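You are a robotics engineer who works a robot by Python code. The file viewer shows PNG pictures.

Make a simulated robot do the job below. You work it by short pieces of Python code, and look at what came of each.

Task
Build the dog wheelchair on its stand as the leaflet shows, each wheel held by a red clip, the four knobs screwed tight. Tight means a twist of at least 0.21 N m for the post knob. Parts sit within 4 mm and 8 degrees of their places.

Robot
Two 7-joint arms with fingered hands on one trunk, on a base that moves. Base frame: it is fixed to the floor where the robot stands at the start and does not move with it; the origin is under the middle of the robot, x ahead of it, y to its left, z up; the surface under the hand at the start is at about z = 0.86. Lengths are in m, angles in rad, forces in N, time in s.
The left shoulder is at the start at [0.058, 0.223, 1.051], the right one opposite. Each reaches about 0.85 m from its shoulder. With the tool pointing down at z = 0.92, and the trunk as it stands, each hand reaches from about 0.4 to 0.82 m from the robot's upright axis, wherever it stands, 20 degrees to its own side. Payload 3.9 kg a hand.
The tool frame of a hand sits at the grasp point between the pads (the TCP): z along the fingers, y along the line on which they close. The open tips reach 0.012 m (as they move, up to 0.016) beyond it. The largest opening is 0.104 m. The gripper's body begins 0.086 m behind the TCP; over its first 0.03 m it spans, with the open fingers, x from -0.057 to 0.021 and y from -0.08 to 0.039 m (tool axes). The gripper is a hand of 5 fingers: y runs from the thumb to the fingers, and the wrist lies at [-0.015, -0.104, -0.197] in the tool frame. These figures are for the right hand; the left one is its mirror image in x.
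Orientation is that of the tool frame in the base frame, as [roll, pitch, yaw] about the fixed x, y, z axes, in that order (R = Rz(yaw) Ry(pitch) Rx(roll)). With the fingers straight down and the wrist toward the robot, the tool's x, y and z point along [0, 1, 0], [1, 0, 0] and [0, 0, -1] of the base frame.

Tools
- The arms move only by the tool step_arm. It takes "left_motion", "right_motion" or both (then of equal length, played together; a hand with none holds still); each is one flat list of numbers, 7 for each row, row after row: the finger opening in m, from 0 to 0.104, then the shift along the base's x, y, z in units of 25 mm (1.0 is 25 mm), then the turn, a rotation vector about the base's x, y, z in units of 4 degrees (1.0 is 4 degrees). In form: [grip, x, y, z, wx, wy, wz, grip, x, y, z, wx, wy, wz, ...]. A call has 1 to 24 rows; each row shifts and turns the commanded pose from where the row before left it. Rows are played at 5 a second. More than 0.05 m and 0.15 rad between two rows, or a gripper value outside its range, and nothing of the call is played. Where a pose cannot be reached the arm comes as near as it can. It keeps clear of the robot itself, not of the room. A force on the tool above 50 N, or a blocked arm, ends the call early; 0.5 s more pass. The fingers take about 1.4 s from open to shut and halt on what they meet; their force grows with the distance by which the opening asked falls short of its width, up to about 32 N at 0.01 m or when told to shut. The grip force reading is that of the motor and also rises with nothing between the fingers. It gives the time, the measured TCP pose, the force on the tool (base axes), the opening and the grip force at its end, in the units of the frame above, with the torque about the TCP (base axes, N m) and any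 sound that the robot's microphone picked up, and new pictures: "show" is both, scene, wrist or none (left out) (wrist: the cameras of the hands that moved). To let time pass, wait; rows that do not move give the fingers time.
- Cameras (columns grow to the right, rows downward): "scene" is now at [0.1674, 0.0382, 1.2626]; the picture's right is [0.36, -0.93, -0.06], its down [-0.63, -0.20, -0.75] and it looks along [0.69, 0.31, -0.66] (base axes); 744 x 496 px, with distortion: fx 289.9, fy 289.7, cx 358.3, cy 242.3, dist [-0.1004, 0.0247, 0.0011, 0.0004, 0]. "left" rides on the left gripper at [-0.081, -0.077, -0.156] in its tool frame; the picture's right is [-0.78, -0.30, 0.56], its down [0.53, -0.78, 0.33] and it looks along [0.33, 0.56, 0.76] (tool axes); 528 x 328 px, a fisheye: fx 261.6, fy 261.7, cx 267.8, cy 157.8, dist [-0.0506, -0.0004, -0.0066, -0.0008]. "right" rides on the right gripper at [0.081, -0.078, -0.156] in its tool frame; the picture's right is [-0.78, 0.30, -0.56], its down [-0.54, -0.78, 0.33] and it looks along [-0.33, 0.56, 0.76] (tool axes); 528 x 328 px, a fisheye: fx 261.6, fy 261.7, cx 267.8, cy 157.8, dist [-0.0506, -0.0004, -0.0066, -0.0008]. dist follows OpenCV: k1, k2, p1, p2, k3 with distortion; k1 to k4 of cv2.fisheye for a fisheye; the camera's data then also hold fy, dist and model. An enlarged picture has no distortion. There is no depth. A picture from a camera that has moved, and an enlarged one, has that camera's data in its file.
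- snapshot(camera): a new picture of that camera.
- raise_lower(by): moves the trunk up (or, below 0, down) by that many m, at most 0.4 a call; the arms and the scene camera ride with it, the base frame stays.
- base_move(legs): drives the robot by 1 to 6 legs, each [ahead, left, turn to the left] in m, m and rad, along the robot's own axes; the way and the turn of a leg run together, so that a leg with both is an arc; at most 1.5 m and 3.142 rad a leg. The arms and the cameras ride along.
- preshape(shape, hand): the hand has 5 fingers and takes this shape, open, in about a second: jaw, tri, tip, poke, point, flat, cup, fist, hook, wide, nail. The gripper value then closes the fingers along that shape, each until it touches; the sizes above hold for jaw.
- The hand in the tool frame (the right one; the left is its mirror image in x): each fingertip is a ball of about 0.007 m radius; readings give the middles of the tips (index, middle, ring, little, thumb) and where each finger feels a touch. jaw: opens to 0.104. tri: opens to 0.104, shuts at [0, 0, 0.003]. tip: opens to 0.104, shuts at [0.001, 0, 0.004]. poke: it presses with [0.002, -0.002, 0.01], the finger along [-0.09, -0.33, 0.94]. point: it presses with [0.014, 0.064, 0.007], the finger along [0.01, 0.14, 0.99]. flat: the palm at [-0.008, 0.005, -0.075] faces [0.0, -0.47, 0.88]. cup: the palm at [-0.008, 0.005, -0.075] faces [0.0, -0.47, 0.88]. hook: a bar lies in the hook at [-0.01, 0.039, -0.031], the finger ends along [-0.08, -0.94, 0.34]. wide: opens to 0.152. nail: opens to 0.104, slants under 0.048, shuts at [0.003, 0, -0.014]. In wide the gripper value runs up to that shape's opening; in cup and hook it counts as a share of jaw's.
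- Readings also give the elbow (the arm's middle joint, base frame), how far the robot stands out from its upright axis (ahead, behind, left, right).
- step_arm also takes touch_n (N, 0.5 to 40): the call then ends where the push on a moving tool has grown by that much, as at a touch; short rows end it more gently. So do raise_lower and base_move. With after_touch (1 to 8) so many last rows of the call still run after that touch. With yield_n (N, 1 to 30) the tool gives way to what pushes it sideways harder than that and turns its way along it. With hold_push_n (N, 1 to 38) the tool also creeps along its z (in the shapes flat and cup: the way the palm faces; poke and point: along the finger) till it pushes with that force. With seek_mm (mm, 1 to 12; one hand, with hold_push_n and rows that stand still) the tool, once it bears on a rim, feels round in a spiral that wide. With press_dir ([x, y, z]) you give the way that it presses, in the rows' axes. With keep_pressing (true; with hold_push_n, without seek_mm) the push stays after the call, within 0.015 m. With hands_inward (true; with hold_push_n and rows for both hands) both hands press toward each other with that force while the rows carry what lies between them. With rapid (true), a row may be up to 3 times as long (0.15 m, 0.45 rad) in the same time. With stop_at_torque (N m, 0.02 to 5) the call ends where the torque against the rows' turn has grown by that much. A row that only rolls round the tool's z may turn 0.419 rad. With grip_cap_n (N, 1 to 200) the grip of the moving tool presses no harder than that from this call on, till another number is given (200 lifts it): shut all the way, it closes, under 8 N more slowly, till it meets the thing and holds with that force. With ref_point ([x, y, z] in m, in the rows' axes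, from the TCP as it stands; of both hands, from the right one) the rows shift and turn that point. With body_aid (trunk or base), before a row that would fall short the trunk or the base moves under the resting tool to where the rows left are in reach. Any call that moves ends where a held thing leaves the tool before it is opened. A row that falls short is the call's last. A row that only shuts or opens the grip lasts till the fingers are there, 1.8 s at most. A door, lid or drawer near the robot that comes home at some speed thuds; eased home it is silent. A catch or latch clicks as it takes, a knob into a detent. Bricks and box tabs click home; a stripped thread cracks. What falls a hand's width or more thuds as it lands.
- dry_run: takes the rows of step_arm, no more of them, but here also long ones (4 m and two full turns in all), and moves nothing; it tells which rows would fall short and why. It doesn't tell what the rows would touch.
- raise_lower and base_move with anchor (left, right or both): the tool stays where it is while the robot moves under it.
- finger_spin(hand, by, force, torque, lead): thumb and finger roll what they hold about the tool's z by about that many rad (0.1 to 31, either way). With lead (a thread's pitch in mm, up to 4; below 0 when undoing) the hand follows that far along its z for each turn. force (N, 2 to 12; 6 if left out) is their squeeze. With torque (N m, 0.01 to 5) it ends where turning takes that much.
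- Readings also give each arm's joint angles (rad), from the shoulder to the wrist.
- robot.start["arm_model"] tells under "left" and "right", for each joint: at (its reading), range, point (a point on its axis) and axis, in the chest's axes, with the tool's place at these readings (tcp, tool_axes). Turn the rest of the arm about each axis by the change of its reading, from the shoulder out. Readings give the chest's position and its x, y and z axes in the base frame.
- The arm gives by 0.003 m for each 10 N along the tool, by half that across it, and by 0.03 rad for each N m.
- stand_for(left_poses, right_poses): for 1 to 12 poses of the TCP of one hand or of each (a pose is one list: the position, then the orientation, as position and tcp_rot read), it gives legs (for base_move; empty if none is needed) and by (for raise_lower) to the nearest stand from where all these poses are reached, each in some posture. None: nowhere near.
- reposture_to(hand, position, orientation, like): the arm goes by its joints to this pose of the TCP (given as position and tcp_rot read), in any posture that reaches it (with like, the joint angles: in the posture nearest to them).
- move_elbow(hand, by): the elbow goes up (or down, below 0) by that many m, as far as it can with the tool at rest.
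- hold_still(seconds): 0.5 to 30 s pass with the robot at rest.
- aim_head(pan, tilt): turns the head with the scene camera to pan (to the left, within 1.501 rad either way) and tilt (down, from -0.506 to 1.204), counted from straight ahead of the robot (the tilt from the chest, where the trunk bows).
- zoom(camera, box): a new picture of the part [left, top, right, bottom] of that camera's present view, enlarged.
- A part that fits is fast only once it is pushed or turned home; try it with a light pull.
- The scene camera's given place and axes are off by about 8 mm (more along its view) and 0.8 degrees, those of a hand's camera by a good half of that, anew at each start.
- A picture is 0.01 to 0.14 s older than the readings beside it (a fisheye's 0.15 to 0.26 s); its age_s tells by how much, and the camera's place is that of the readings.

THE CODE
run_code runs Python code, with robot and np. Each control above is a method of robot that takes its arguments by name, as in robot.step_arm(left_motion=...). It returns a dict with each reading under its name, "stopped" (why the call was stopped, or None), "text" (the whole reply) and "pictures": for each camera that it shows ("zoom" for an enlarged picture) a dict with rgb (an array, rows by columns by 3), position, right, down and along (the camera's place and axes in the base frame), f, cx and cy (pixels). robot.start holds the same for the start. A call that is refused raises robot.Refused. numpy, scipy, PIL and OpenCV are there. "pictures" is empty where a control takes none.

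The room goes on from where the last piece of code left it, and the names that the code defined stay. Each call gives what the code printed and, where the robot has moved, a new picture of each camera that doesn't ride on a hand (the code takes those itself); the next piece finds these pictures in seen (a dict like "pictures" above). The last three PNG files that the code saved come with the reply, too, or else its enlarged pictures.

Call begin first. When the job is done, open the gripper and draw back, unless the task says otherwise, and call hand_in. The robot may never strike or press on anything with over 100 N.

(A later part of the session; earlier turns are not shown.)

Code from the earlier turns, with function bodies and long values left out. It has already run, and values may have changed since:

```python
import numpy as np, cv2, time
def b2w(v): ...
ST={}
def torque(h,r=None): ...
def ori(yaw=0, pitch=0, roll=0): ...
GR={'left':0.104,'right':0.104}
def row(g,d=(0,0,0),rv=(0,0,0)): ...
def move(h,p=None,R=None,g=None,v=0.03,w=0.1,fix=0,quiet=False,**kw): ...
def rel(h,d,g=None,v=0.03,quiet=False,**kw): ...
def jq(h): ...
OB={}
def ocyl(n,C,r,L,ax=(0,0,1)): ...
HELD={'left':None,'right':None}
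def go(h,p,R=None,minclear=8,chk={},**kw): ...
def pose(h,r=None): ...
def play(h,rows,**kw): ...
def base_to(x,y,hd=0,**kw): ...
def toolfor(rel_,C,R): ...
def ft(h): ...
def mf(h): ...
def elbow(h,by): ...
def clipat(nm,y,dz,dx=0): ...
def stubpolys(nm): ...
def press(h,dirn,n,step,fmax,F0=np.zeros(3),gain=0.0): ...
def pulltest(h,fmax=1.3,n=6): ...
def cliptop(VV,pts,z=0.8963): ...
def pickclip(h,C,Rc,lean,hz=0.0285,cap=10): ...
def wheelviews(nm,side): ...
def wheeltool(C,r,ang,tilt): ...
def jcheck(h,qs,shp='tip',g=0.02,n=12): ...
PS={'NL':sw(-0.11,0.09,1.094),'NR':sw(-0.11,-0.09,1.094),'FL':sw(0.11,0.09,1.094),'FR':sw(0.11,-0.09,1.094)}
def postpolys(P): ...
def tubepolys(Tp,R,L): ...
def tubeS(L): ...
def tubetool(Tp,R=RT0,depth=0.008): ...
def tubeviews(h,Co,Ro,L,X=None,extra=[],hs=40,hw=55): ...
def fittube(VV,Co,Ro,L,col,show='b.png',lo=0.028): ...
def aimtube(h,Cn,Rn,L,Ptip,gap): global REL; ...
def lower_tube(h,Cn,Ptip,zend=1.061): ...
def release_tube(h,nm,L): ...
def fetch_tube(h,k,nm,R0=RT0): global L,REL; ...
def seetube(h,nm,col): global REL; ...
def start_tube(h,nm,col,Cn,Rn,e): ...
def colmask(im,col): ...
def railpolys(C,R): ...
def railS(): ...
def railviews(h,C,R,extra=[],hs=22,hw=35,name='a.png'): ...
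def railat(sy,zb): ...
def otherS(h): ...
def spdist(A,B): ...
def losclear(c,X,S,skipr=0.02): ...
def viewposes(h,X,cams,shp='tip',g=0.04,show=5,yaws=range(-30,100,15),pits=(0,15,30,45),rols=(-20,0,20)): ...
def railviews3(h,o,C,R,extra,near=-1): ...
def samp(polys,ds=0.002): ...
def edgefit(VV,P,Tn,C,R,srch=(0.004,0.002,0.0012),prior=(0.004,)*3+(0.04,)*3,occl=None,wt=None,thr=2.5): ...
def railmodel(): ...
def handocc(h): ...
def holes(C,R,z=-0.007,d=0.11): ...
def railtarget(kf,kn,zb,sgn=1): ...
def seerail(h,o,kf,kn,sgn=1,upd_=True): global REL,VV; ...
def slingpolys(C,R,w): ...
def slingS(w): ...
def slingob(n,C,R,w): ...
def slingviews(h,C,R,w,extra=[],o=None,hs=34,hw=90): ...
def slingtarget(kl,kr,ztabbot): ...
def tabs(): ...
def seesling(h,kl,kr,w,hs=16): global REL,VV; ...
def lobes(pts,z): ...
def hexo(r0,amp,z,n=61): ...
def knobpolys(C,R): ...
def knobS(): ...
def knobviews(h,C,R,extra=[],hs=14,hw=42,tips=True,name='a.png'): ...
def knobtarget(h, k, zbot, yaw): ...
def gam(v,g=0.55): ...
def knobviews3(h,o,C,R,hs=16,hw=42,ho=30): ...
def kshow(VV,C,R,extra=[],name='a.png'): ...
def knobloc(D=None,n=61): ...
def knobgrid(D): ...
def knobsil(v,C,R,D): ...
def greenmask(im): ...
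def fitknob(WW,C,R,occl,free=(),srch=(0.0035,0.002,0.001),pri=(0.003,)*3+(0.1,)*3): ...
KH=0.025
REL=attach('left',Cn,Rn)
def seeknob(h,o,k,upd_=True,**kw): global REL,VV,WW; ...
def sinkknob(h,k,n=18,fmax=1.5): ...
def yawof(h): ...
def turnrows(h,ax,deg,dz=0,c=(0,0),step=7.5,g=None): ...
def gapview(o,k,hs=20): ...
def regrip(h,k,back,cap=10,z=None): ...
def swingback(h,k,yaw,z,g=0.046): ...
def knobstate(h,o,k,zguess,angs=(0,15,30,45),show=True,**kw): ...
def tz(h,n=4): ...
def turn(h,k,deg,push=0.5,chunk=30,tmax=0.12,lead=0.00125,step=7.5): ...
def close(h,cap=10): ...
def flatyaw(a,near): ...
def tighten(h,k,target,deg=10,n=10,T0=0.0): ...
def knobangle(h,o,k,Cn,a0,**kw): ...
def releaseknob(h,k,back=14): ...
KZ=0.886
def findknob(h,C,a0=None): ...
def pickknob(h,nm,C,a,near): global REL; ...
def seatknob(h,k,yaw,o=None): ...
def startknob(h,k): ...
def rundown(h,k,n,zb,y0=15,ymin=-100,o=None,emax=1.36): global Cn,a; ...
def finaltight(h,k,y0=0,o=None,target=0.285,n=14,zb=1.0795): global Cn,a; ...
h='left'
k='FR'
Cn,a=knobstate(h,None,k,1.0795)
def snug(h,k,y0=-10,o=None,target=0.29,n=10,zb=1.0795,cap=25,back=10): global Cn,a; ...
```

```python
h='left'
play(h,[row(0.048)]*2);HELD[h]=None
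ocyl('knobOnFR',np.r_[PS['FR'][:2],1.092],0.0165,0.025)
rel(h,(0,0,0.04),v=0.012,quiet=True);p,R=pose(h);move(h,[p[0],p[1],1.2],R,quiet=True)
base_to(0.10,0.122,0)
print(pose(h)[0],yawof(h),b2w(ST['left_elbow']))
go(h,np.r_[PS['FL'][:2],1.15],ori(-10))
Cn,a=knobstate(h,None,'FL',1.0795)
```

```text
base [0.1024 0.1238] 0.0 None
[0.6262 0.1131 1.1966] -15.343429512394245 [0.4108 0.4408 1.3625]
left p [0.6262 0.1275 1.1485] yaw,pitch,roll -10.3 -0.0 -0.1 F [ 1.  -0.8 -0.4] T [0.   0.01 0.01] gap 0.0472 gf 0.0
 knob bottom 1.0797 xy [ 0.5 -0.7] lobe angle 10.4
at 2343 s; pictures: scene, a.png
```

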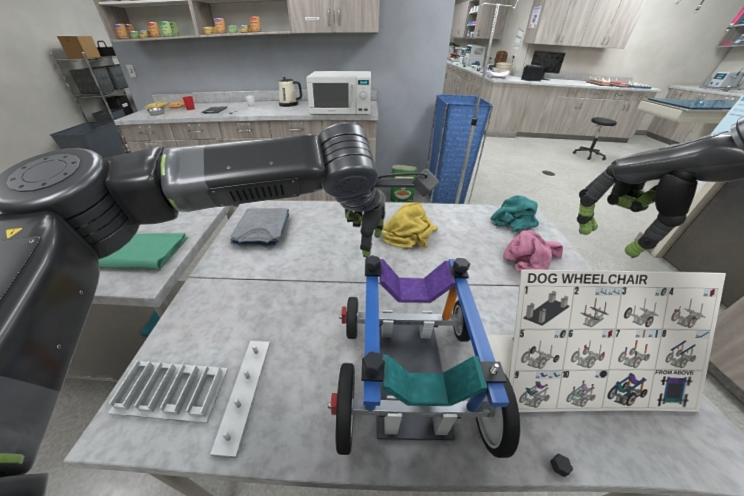

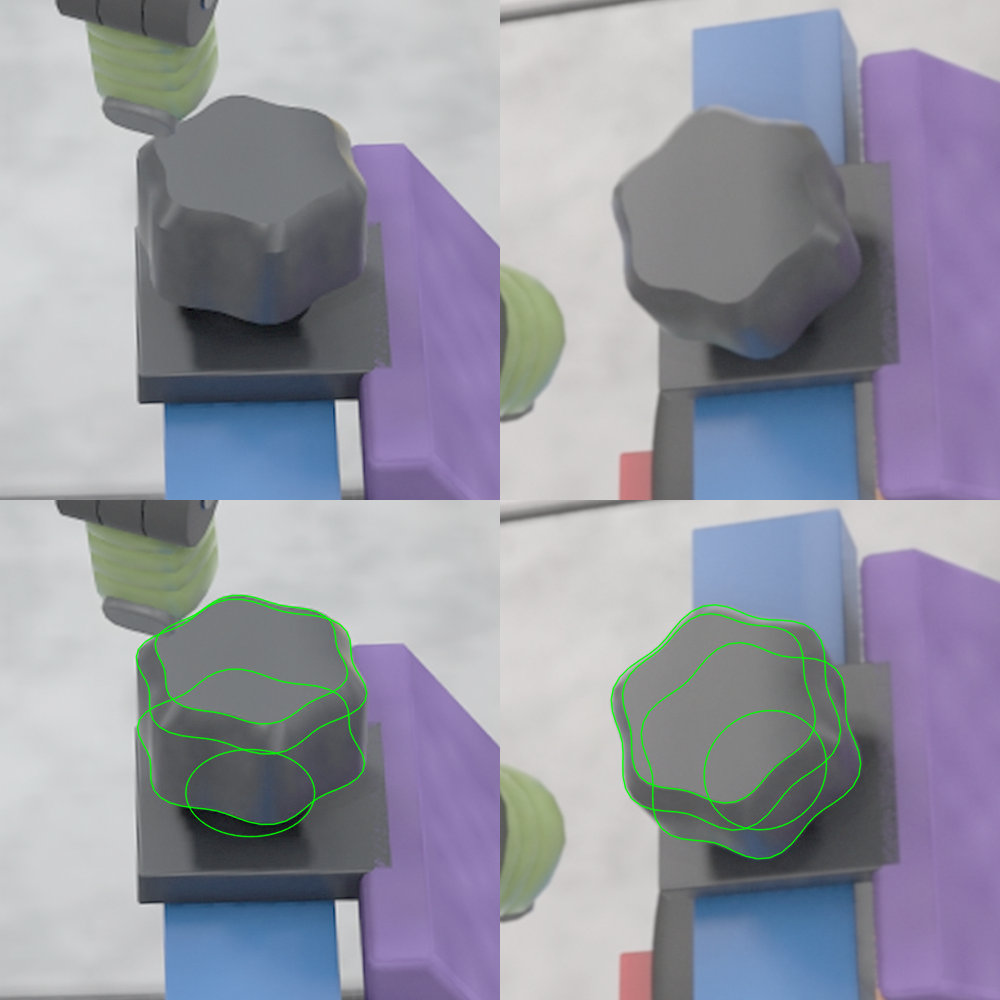

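```python
elbow(h,-0.05)
move(h,np.r_[PS['FL'][:2],1.125],ori(-20),v=0.012)
Cn,a=knobstate(h,None,'FL',1.0795);print(pose(h)[0])
move(h,np.r_[PS['FL'][:2],1.12],ori(-20),v=0.012)
snug('left','FL',y0=-20,target=0.255)
```

```text
elbow [0.423  0.4408 1.2998] [ 1.676  0.367 -1.44   1.642  1.103 -1.435  1.108] None
left p [0.6239 0.1215 1.1253] yaw,pitch,roll -19.8 -0.3 0.0 F [-0.8 -0.2 -0.4] T [0.03 0.   0.02] gap 0.0472 gf 0.1
 knob bottom 1.0799 xy [ 0.6 -0.1] lobe angle 11.2
[0.6238 0.1209 1.1254]
left p [0.6238 0.1215 1.1202] yaw,pitch,roll -19.9 0.4 -0.2 F [ 0.  -0.6  0. ] T [0.   0.01 0.  ] gap 0.0472 gf 0.1
 knob bottom 1.0804 xy [ 0.5 -0.4] lobe angle 11.1
zero 0.001
   knob angle 10.9
  yaw -23 F [1.74 1.08 0.05] Tz 0.01 then 0.029 I [-9. 19.  5.] M [ 8. 18.  4.] T [  0. -20.   3.] gf 25.2
   knob angle 11.2
  yaw -27 F [ 1.09 -0.45  0.39] Tz 0.07 then 0.079 I [-9. 19.  5.] M [ 9. 18.  4.] T [ -1. -20.   4.] gf 25.0
   knob angle 10.7
  yaw -30 F [ 1.88 -0.22 -0.01] Tz 0.14 then 0.186 I [-9. 19.  5.] M [ 9. 18.  4.] T [ -1. -19.   3.] gf 25.0
   knob angle 10.4
  yaw -34 F [2.51 1.26 0.38] Tz 0.27 then 0.269 I [-7. 18.  5.] M [ 9. 18.  4.] T [ -1. -19.   3.] gf 25.1
   knob angle 10.4
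after easing back: Tz 0.09
   knob angle 10.9
knob turned 0.1
at 2372 s; pictures: scene, a.png
```

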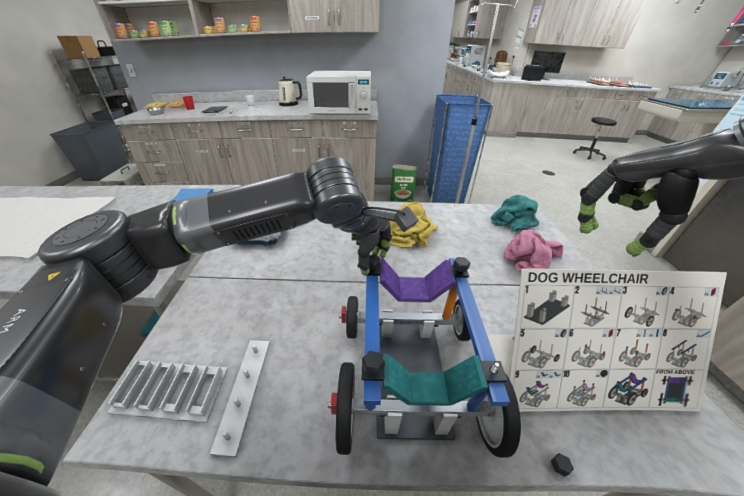

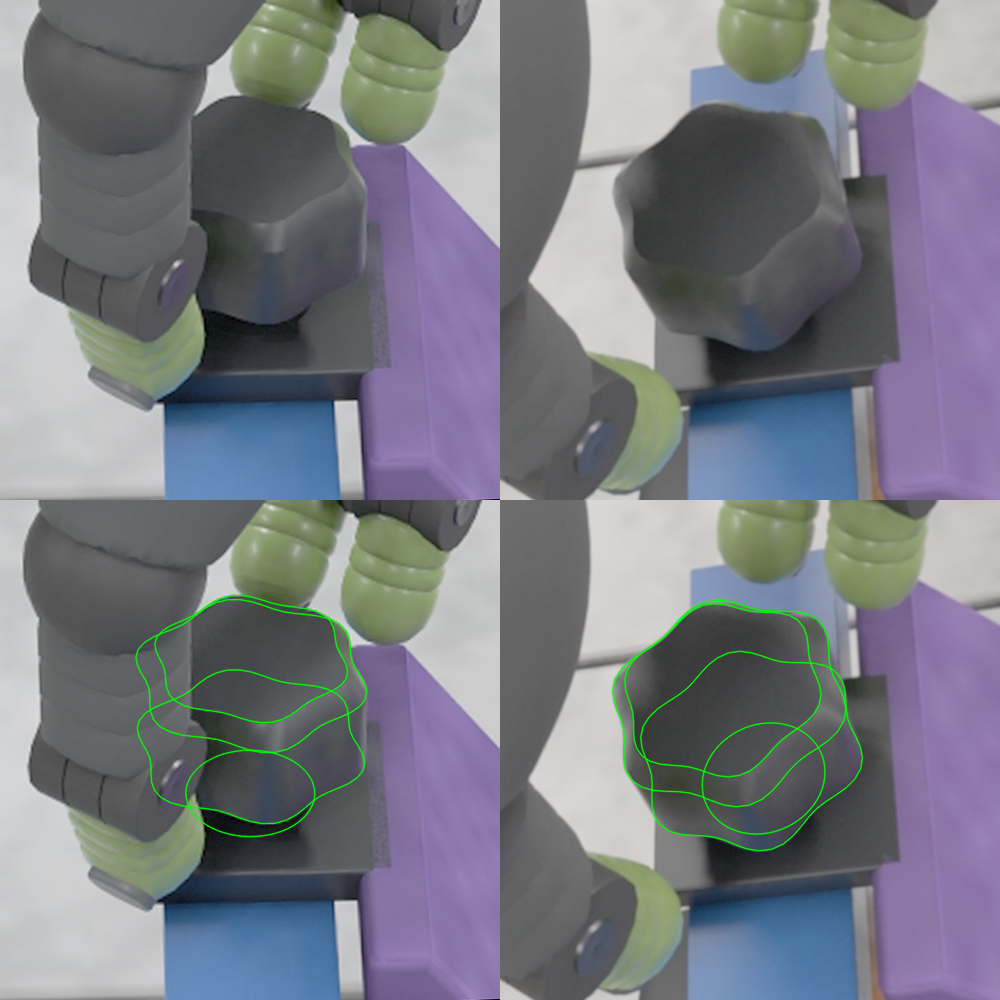

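```python
rel(h,(0,0,0.04),v=0.012,quiet=True);p,R=pose(h);move(h,[p[0],p[1],1.2],R,quiet=True)
base_to(-0.07,0.117,0)
print(pose(h)[0],yawof(h),b2w(ST['left_elbow']))
go(h,np.r_[PS['NL'][:2],1.15],ori(-10))
Cn,a=knobstate(h,None,'NL',1.0795)
if b2w(ST['left_elbow'])[2]>1.33: elbow(h,-0.05)
move(h,np.r_[PS['NL'][:2],1.125],ori(flatyaw(a,-15)),v=0.012)
Cn,a=knobstate(h,None,'NL',1.0795);print(pose(h)[0])
```

```text
base [-0.0716  0.1148] -0.2 None
[0.4454 0.1151 1.2018] -24.854847242041917 [0.2434 0.4409 1.3132]
left p [0.4045 0.117  1.1497] yaw,pitch,roll -10.0 -0.1 -0.2 F [0.1 0.3 0.1] T [-0.01  0.    0.04] gap 0.047 gf 0.1
 knob bottom 1.0811 xy [-1.  -0.4] lobe angle 21.5
left p [0.4041 0.1174 1.1247] yaw,pitch,roll -8.6 -0.1 -0.1 F [ 0.7  0.2 -0.2] T [-0.03  0.06  0.03] gap 0.047 gf 0.1
 knob bottom 1.0796 xy [ 0.9 -0.2] lobe angle 20.9
[0.404  0.1175 1.1246]
at 2380 s; pictures: scene, a.png
```

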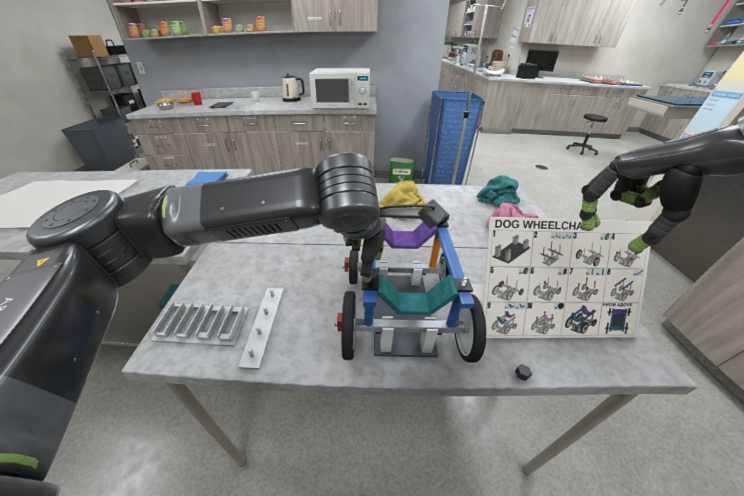

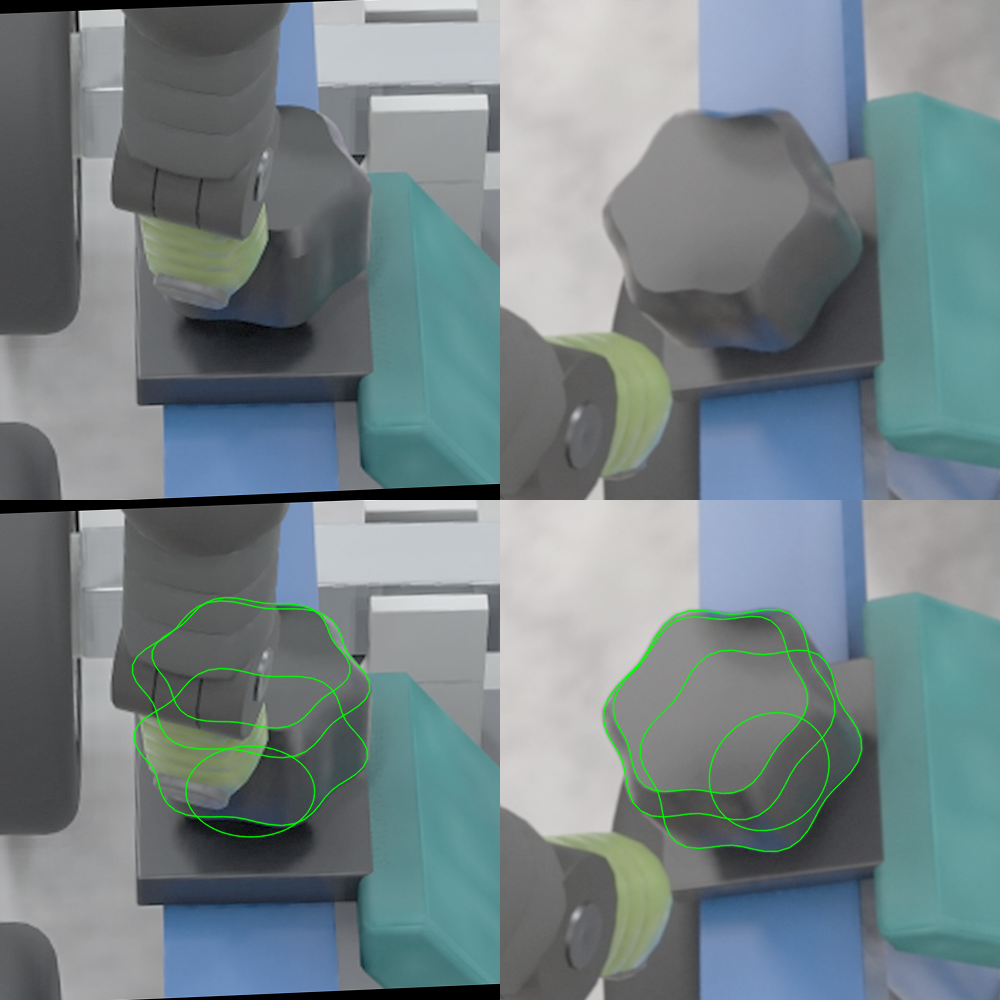

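```python
snug('left','NL',y0=-9,target=0.255)
rel(h,(0,0,0.04),v=0.012,quiet=True);p,R=pose(h);move(h,[p[0],p[1],1.2],R,quiet=True)
print([k for k in OB] if 'OB' in globals() else None)
```

```text
knob bottom 1.0794 xy [1.6 0. ] lobe angle 23.0
zero -0.000
   knob angle 21.7
  yaw -11 F [0.25 2.16 0.11] Tz 0.09 then 0.080 I [-9. 19.  4.] M [ 8. 19.  4.] T [ -1. -20.   3.] gf 24.9
   knob angle 21.8
  yaw -15 F [-0.41  2.63 -0.01] Tz 0.07 then 0.087 I [-10.  19.   3.] M [ 9. 17.  3.] T [ -1. -20.   3.] gf 25.1
   knob angle 21.7
  yaw -19 F [ 0.4   1.73 -0.53] Tz 0.14 then 0.180 I [-10.  19.   3.] M [ 7. 17.  3.] T [ -1. -20.   3.] gf 24.7
   knob angle 21.1
  yaw -22 F [0.28 1.44 0.29] Tz 0.29 then 0.243 I [-10.  19.   3.] M [ 8. 16.  3.] T [ -1. -20.   3.] gf 24.9
   knob angle 21.0
  yaw -27 F [-1.54  1.57  0.18] Tz 0.28 then 0.253 I [-10.  19.   3.] M [ 9. 16.  4.] T [ -0. -20.   3.] gf 24.8
   knob angle 20.6
  yaw -30 F [-1.41  0.3   0.05] Tz 0.32 then 0.340 I [-10.  19.   3.] M [10. 16.  4.] T [ -0. -20.   3.] gf 25.4
   knob angle 19.4
after easing back: Tz 0.14
   knob angle 20.3
knob turned 1.4
['table', 'plate', 'pillarNL', 'pillarNR', 'pillarFL', 'pillarFR', 'leaf', 'leafbase', 'leafgusset', 'knobD', 'A1bar', 'A1postL', 'A1stubL', 'A1postR', 'A1stubR', 'A2bar', 'A2postL', 'A2stubL', 'A2postR', 'A2stubR', 'wNL', 'wNR', 'clipNR', 'clipNL', 'wFL', 'wFR', 'clipFL', 'clipFR', 'pegO2', 'tubeFR', 'pegO1', 'tubeFL', 'pegB2', 'tubeNR', 'pegB1', 'tubeNL', 'railLon', 'railRon', 'purpleF', 'purpleS1', 'purpleT1', 'purpleS-1', 'purpleT-1', 'tealF', 'tealS1', 'tealT1', 'tealS-1', 'tealT-1', 'knobOnNL', 'rack', 'knobOnFL', 'knobOnFR']
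at 2414 s; pictures: scene, a.png
```

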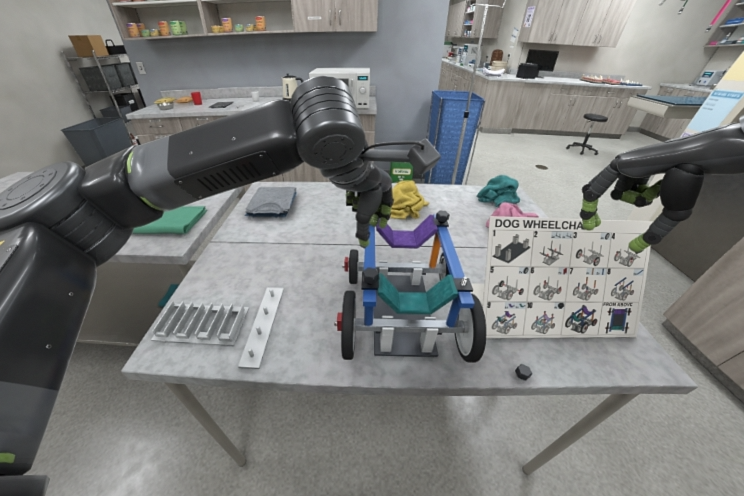

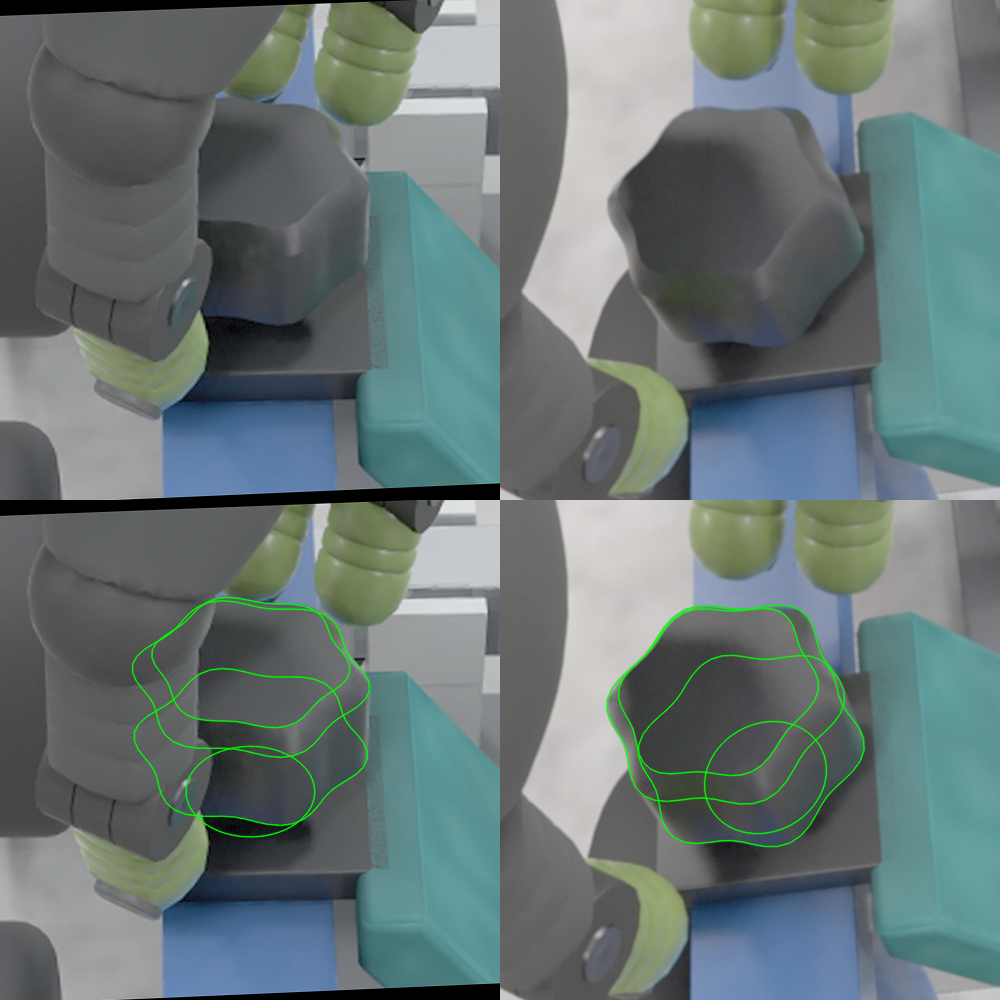

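```python
base_to(-0.11,-0.26,0)
print(pose(h)[0],yawof(h),b2w(ST['left_elbow']))
go(h,np.array([0.362,-0.215,1.03]),ori(-25))
K,a=findknob(h,np.array([0.341,-0.232,KZ]))
```

```text
base [-0.116  -0.2602] -0.5 None
[ 0.3644 -0.2601  1.1984] -20.843629119058676 [0.1953 0.0736 1.3191]
left p [ 0.3625 -0.2144  1.0314] yaw,pitch,roll -24.9 0.1 -0.1 F [-0.5 -0.4  0.6] T [-0.01  0.03  0.  ] gap 0.0476 gf 0.1
[ 0.3397 -0.232   0.8859] 2.6962832920261994
at 2420 s; pictures: scene, a.png
```

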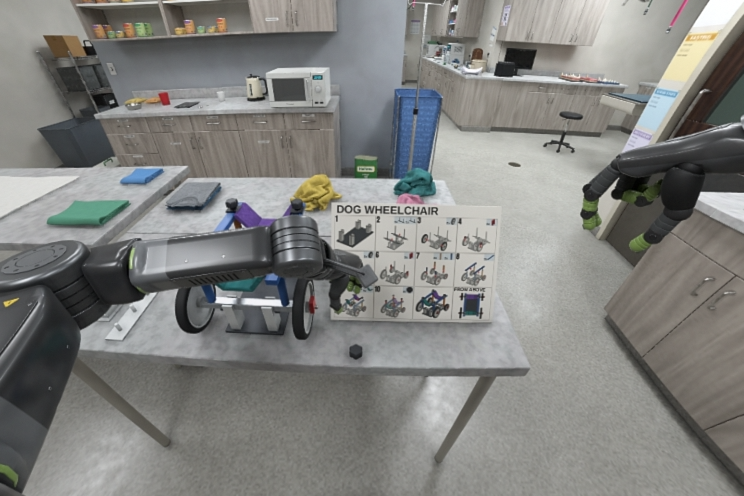

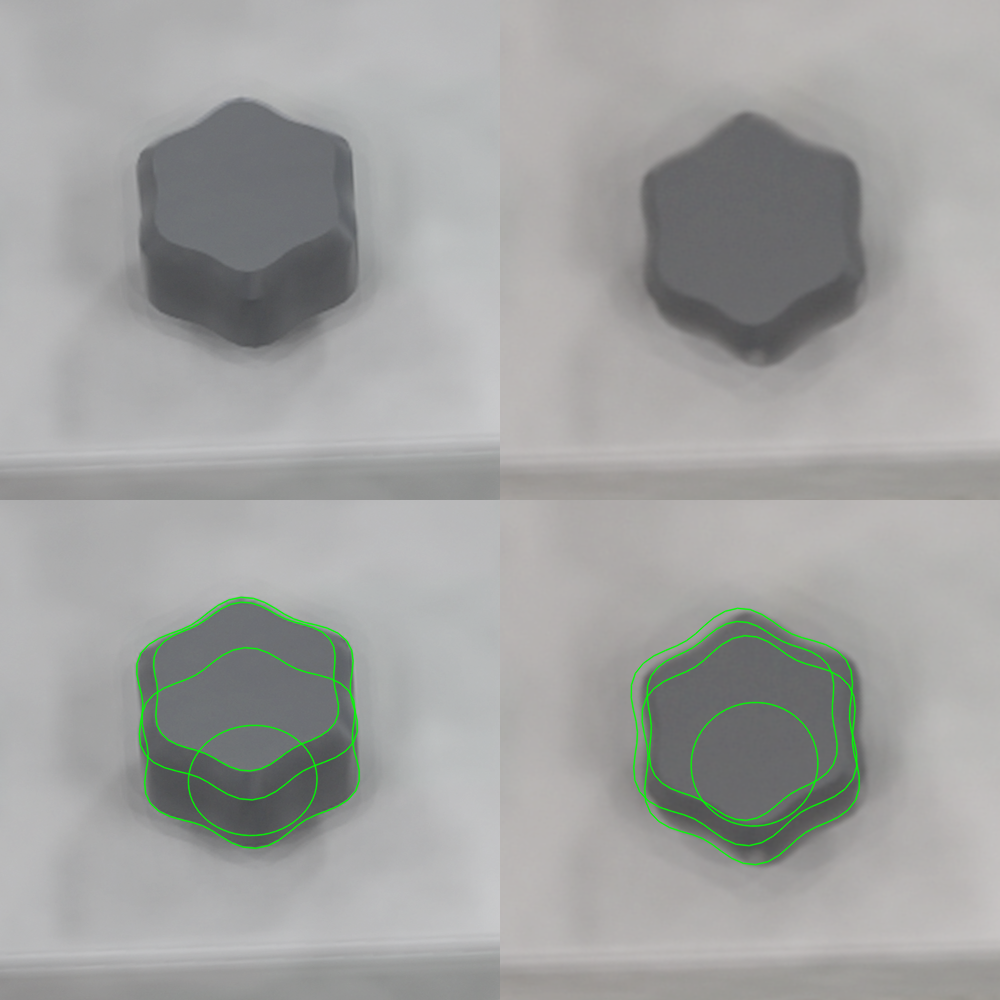

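```python
K[1]-=0.0005
pickknob(h,'knobD',K,a,-30)
p,R=pose(h);go(h,np.array([p[0]+0.01,p[1],1.05]),R);go(h,np.array([0.375,-0.235,1.2]),ori(0))
ft(h)
```

```text
left p [ 0.3402 -0.2327  0.8812] yaw,pitch,roll -27.4 0.2 -0.1 F [0.6 0.3 0.1] T [-0.02  0.01  0.03] gap 0.0476 gf 0.1
t 2426.7 I [-9.4 18.2  4.2] M [ 9.3 19.3  3.4] T [ -0.3 -20.8   2.7] gf 10.3 F [-0.   0.2  0.2]
t 2428.5 I [-9.4 18.2  4.2] M [ 9.3 19.3  3.4] T [ -0.3 -20.8   2.7] gf 10.3 F [-0.1  0.7 -0.2]
left p [ 0.3502 -0.2339  1.0501] yaw,pitch,roll -27.7 0.2 -0.1 F [-0.1  0.7 -0.3] T [ 0.03  0.02 -0.02] gap 0.0257 gf 10.0
left p [ 0.3742 -0.2344  1.2001] yaw,pitch,roll 0.4 -0.3 0.2 F [ 0.1 -0.8 -1.5] T [0.02 0.01 0.02] gap 0.0257 gf 10.6
t 2431.8 I [-9.4 18.2  4.2] M [ 9.3 19.3  3.4] T [ -0.3 -20.8   2.7] gf 10.6 F [ 0.1 -0.8 -1.5]
at 2432 s; pictures: scene
```

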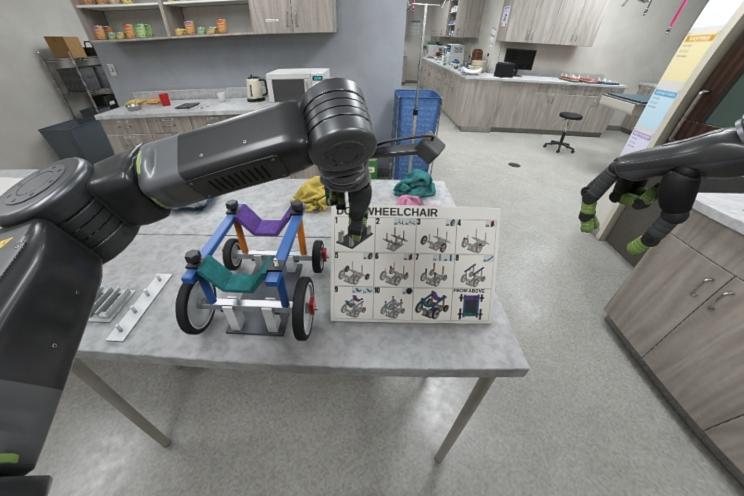

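```python
base_to(-0.07,-0.063,0)
go(h,*toolfor(REL,*knobtarget(h,'NR',1.15,25)))
if b2w(ST['left_elbow'])[2]>1.36: elbow(h,-0.05)
Cn,Rn,e=seeknob(h,None,'NR')
go(h,*toolfor(REL,*knobtarget(h,'NR',1.105,25)),minclear=4)
Cn,Rn,e=seeknob(h,None,'NR')
```

```text
base [-0.0685 -0.0604] -0.3 None
left p [ 0.4081 -0.0626  1.1699] yaw,pitch,roll 24.9 0.4 0.1 F [ 0.2 -0.3 -1.3] T [ 0.02  0.   -0.02] gap 0.0251 gf 10.4
 knob dC [0.9 0.  0. ] tilt [0.2 0.7] dyaw 0.3 n [101, 129] res 0.09 {}
 mouth-tip [ 0.9  0.2 54.6] F [-0.02  0.46 -0.11] T [-0.01 -0.02  0.02]
left p [ 0.4069 -0.0629  1.1249] yaw,pitch,roll 24.8 1.0 0.3 F [-0.2  0.4 -1.5] T [-0.01 -0.03 -0.03] gap 0.0251 gf 9.7
 knob dC [-0.3 -0.   0.7] tilt [-0.1  0. ] dyaw 1.2 n [92, 128] res 0.11 {}
 mouth-tip [-0.5  0.  10.6] F [ 0.23 -0.28 -0.07] T [0.   0.01 0.  ]
at 2438 s; pictures: scene, a.png
```

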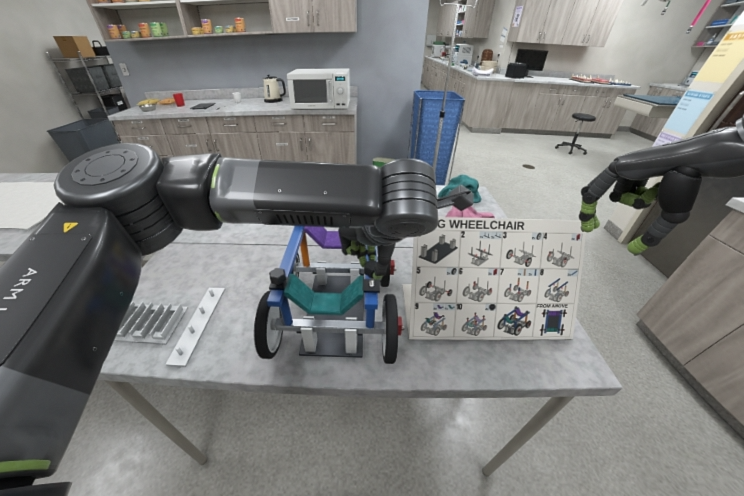

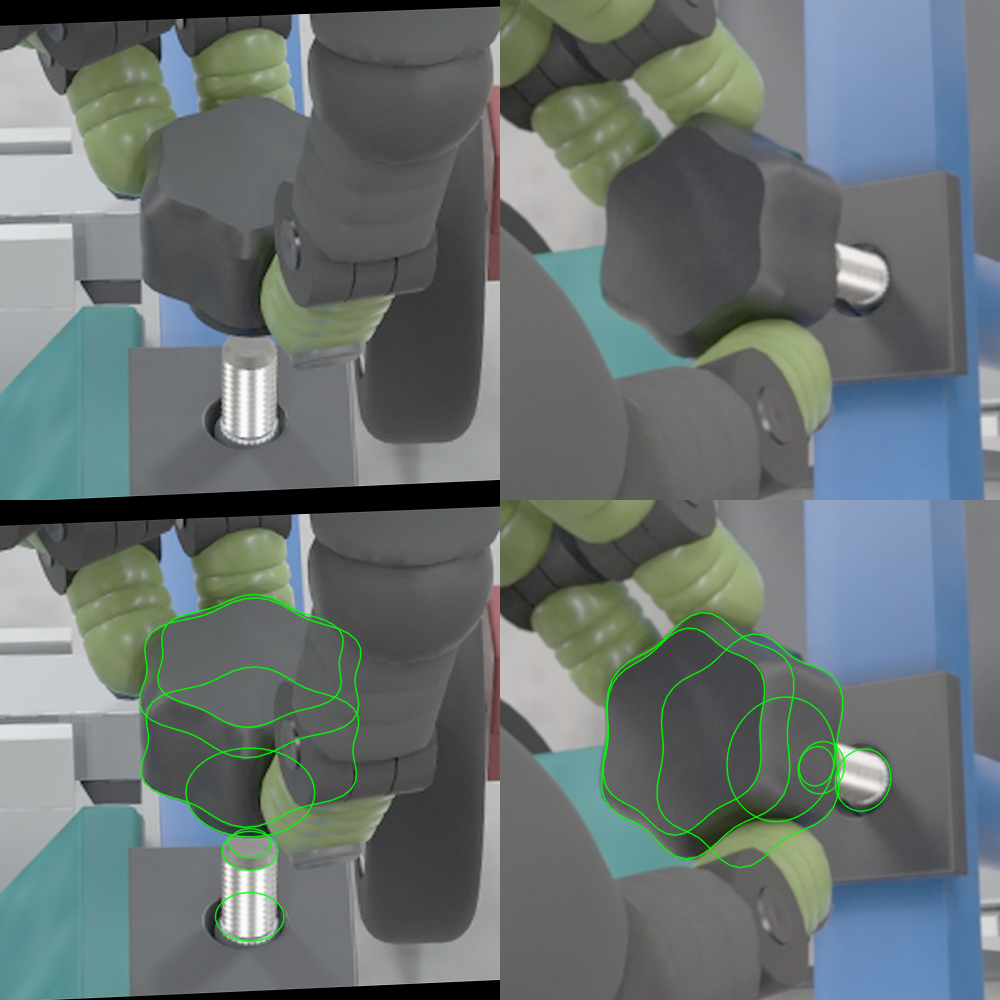

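```python
PS['NR'][0]-=0.0002
Cn,Rn,e=seatknob(h,'NR',25)
```

```text
knob dC [0.2 0.2 0.4] tilt [-1.3  0.4] dyaw -0.3 n [95, 127] res 0.04 {}
 mouth-tip [0.3 0.1 4.7] F [ 0.55 -0.03 -0.33] T [-0.01  0.02 -0.01]
  depth -0.0 [-0.41  0.3  -0.51]
  depth 1.1 [-0.34 -0.4  -0.31]
  depth 2.1 [-0.22 -0.3  -0.46]
  depth 3.5 [-0.31  0.09 -0.48]
  depth 4.4 [ 0.22  0.25 -0.33]
  depth 5.4 [ 0.09 -0.07 -0.3 ]
  depth 6.4 [-0.02  0.09  0.03]
  depth 7.1 [-0.03  0.15 -0.15]
  depth 8.0 [ 0.14 -0.03  0.03]
  depth 9.0 [-0.22 -0.03 -1.11]
  depth 10.0 [ 1.22  0.38 -0.54]
  depth 10.7 [0.28 0.62 1.49]
  depth 11.7 [0.04 1.13 3.91]
 knob dC [-0.  -0.4  1.1] tilt [ 0.  -0.1] dyaw -0.6 n [89, 133] res 0.13 {}
 mouth-tip [ -0.3  -0.4 -10.5] F [0.1  1.66 4.16] T [0.01 0.02 0.02]
at 2453 s; pictures: scene, a.png
```

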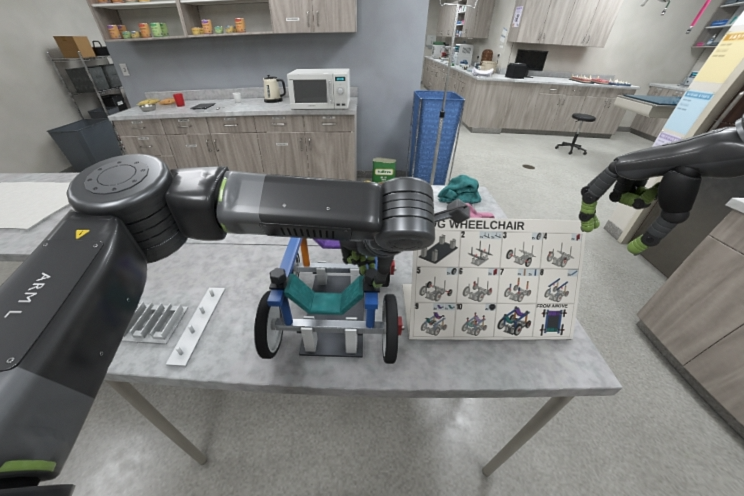

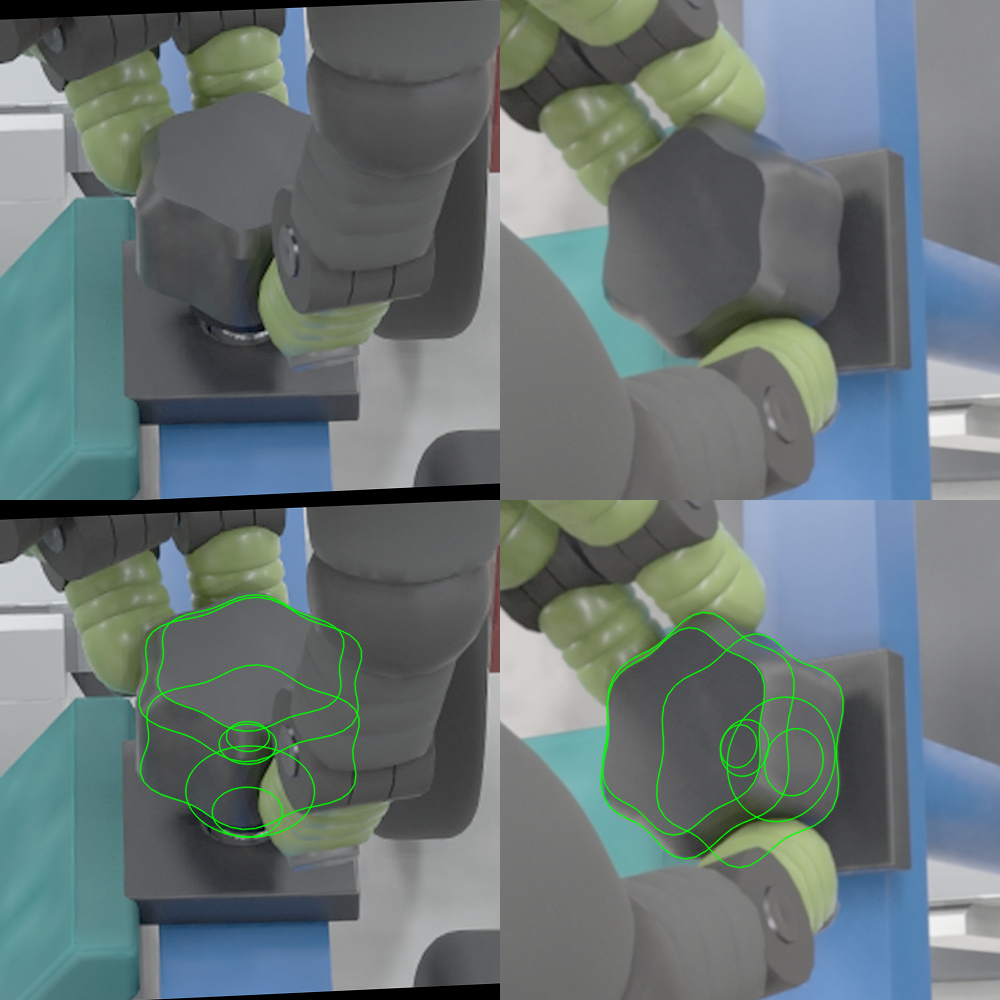

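```python
ok=startknob(h,'NR');print(ok);assert ok
zb,done=rundown(h,'NR',5,1.0846,ymin=-97);print(zb,done)
```

```text
yaw -5 z 1.1033 F [-0.21  1.31  2.55] Tz 0.04
  yaw -35 z 1.1035 F [0.04 1.02 1.09] Tz 0.01
  yaw -65 z 1.1033 F [ 0.51 -1.08  2.01] Tz 0.04
  yaw -95 z 1.1032 F [ 0.14 -0.15  2.74] Tz 0.00
 pull [0.84 0.02 3.06]
 pull [ 0.06 -0.51  1.05]
 pull [-0.26 -0.9  -0.9 ]
 pull [ 0.07 -0.95 -2.17]
True
 knob bottom 1.0849 xy [-0.8 -0.2] lobe angle 58.2
  yaw -14 z 1.1050 F [-0.99  1.84 -0.05] Tz 0.02
  yaw -56 z 1.1050 F [1.95 0.65 0.45] Tz 0.03
  yaw -97 z 1.1049 F [1.46 0.6  0.24] Tz 0.02
 knob bottom 1.0837 xy [ 0.2 -0.2] lobe angle 58.5
  yaw -14 z 1.1050 F [-1.69  1.42  0.33] Tz 0.02
  yaw -56 z 1.1051 F [ 0.93 -0.77  0.45] Tz 0.01
  yaw -97 z 1.1052 F [1.16 0.2  1.01] Tz 0.02
 knob bottom 1.0838 xy [-0.3 -0.3] lobe angle 56.6
  yaw -15 z 1.1041 F [-0.74  1.69  0.18] Tz 0.03
  yaw -57 z 1.1042 F [-0.64  0.7  -0.99] Tz 0.01
  yaw -97 z 1.1038 F [0.66 0.76 0.54] Tz 0.05
elbow [0.2642 0.2272 1.3144] [ 1.751  0.264 -1.634  1.772  1.1   -1.651  1.759] None
 knob bottom 1.0836 xy [-0.6 -0.4] lobe angle 59.5
  yaw -13 z 1.1037 F [ 1.53  1.42 -0.11] Tz 0.03
  yaw -55 z 1.1036 F [0.47 0.23 0.25] Tz 0.02
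  yaw -95 z 1.1038 F [1.57 0.28 0.08] Tz 0.03
 knob bottom 1.0830 xy [-0.5 -0.5] lobe angle 56.1
  yaw -16 z 1.1034 F [-0.05  0.73 -0.17] Tz 0.06
  yaw -58 z 1.1032 F [0.7  0.55 0.03] Tz 0.03
  yaw -97 z 1.1031 F [ 0.83  0.72 -0.06] Tz 0.04
1.0825846922062619 False
at 2545 s; pictures: scene, a.png
```

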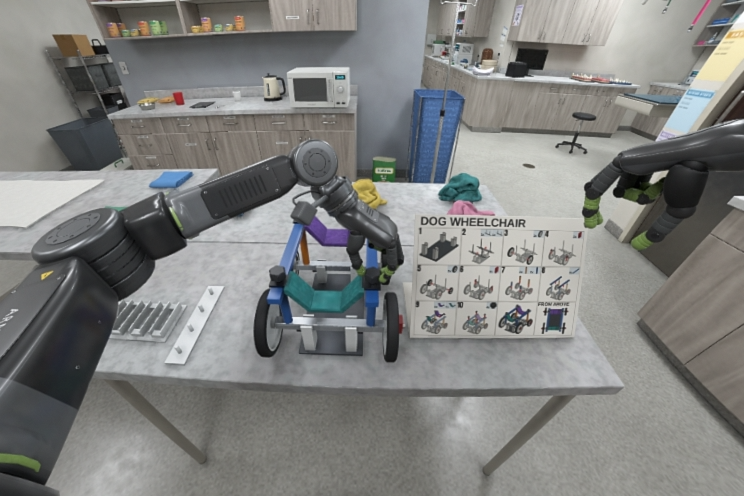

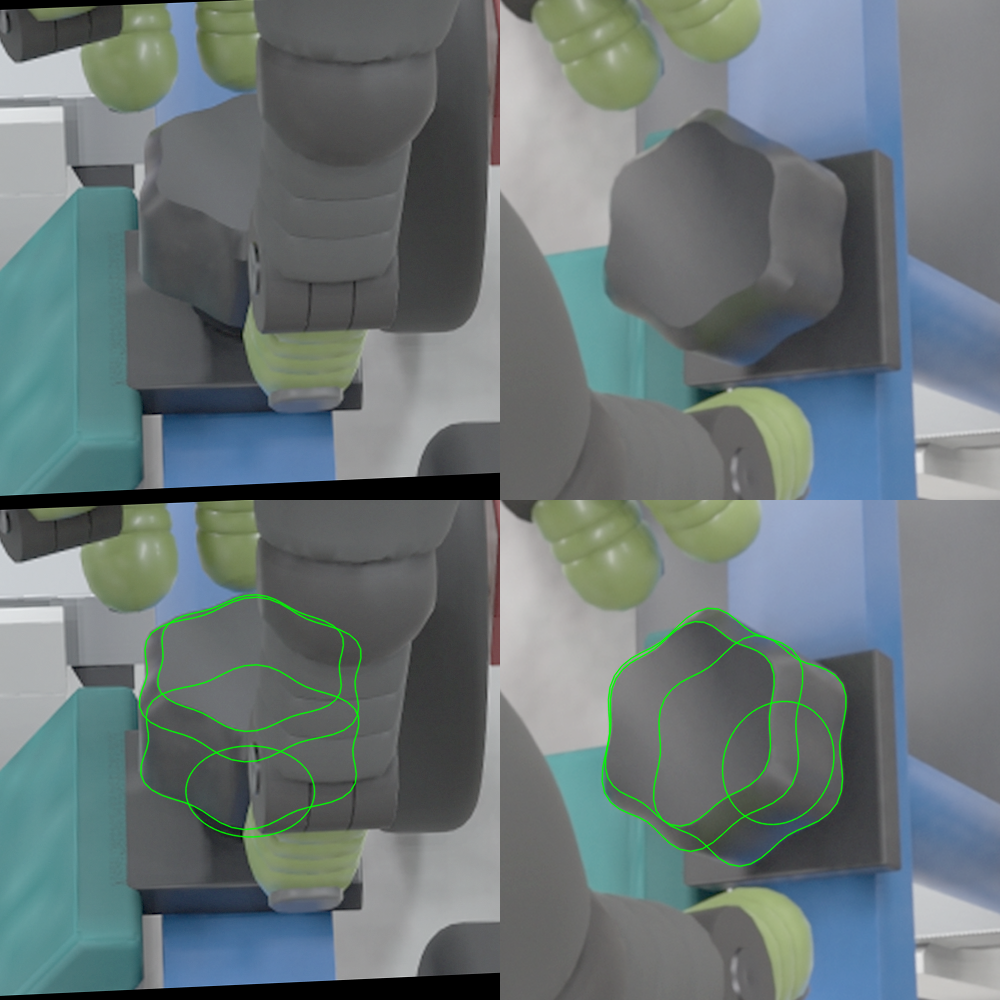

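```python
zb,done=rundown(h,'NR',5,zb,ymin=-97);print(zb,done)
```

```text
knob bottom 1.0816 xy [-0.4 -1.3] lobe angle 56.2
  yaw -16 z 1.1030 F [-0.53  2.5   0.17] Tz 0.02
  yaw -58 z 1.1029 F [2.71 0.55 0.45] Tz 0.02
  yaw -97 z 1.1028 F [ 1.02 -2.3  -0.2 ] Tz 0.02
 knob bottom 1.0832 xy [-0.9 -0.2] lobe angle 55.4
  yaw -16 z 1.1024 F [-0.7   0.76 -0.24] Tz 0.03
  yaw -58 z 1.1022 F [ 0.59  0.86 -0.3 ] Tz -0.01
  yaw -97 z 1.1021 F [0.45 1.05 0.17] Tz 0.00
 knob bottom 1.0821 xy [-0.7 -0.7] lobe angle 58.3
  yaw -13 z 1.1035 F [0.24 0.06 0.24] Tz 0.03
  yaw -55 z 1.1030 F [ 0.94 -0.69  0.21] Tz 0.06
  yaw -97 z 1.1026 F [ 2.39 -0.62  0.19] Tz 0.05
 knob bottom 1.0807 xy [ 0. -1.] lobe angle 56.4
  yaw -16 z 1.1013 F [ 0.33  2.06 -0.08] Tz 0.02
  yaw -58 z 1.1011 F [2.02 1.06 0.  ] Tz 0.03
  yaw -97 z 1.1009 F [ 0.2  -1.21  0.27] Tz 0.04
elbow [0.2617 0.2273 1.3144] [ 1.756  0.262 -1.644  1.768  1.107 -1.639  1.77 ] None
 knob bottom 1.0812 xy [-0.6 -0.4] lobe angle 56.1
  yaw -16 z 1.1010 F [ 0.29  0.13 -0.1 ] Tz 0.01
  yaw -58 z 1.1012 F [ 0.78 -0.12 -2.81] Tz 0.03
  yaw -97 z 1.1006 F [ 1.54 -1.28  0.  ] Tz 0.04
1.080557380985101 False
at 2626 s; pictures: scene, a.png
```

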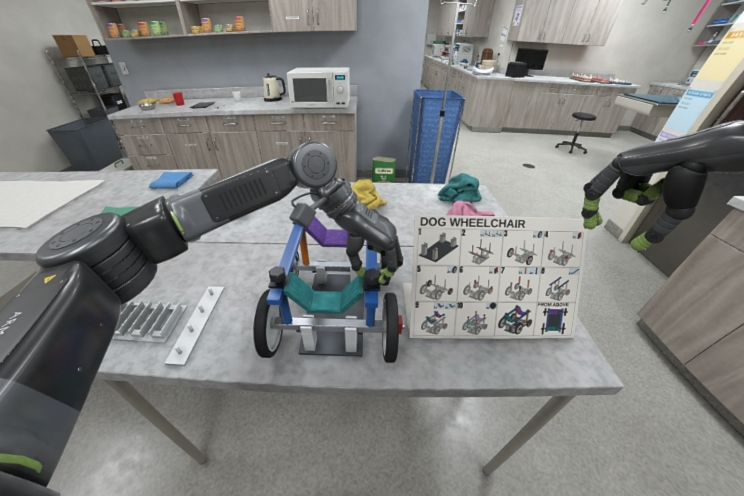

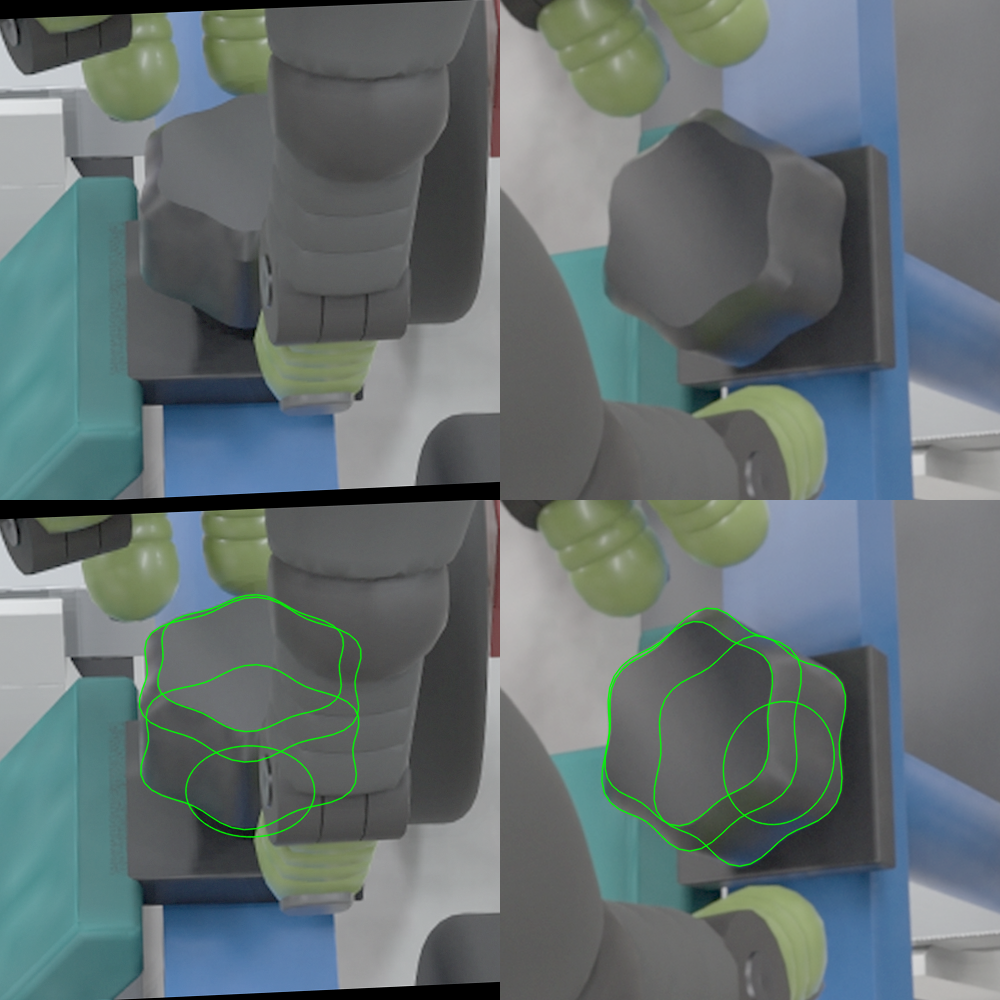

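```python
if not done: zb,done=rundown(h,'NR',5,zb,ymin=-97)
print(zb,done)
```

```text
knob bottom 1.0804 xy [-0.1 -0.4] lobe angle 55.9
  yaw -16 z 1.1009 F [-0.4   0.34  0.85] Tz 0.07
  yaw -58 z 1.1008 F [1.39 0.66 0.25] Tz 0.05
  yaw -97 z 1.1006 F [2.37 0.56 0.73] Tz 0.07
 knob bottom 1.0800 xy [-1.1 -1.8] lobe angle 58.9
  > stopped in row 7 (left hand): the torque grew by the amount asked; the commanded pose is now the measured one
STOPPED: stopped in row 7 (left hand): the torque grew by the amount asked; the commanded pose is now the measured one
  yaw -11 z 1.1008 F None Tz 0.11
torque rose: Tz 0.11499999999999999
1.0800295625332705 True
at 2657 s; pictures: scene, a.png
```

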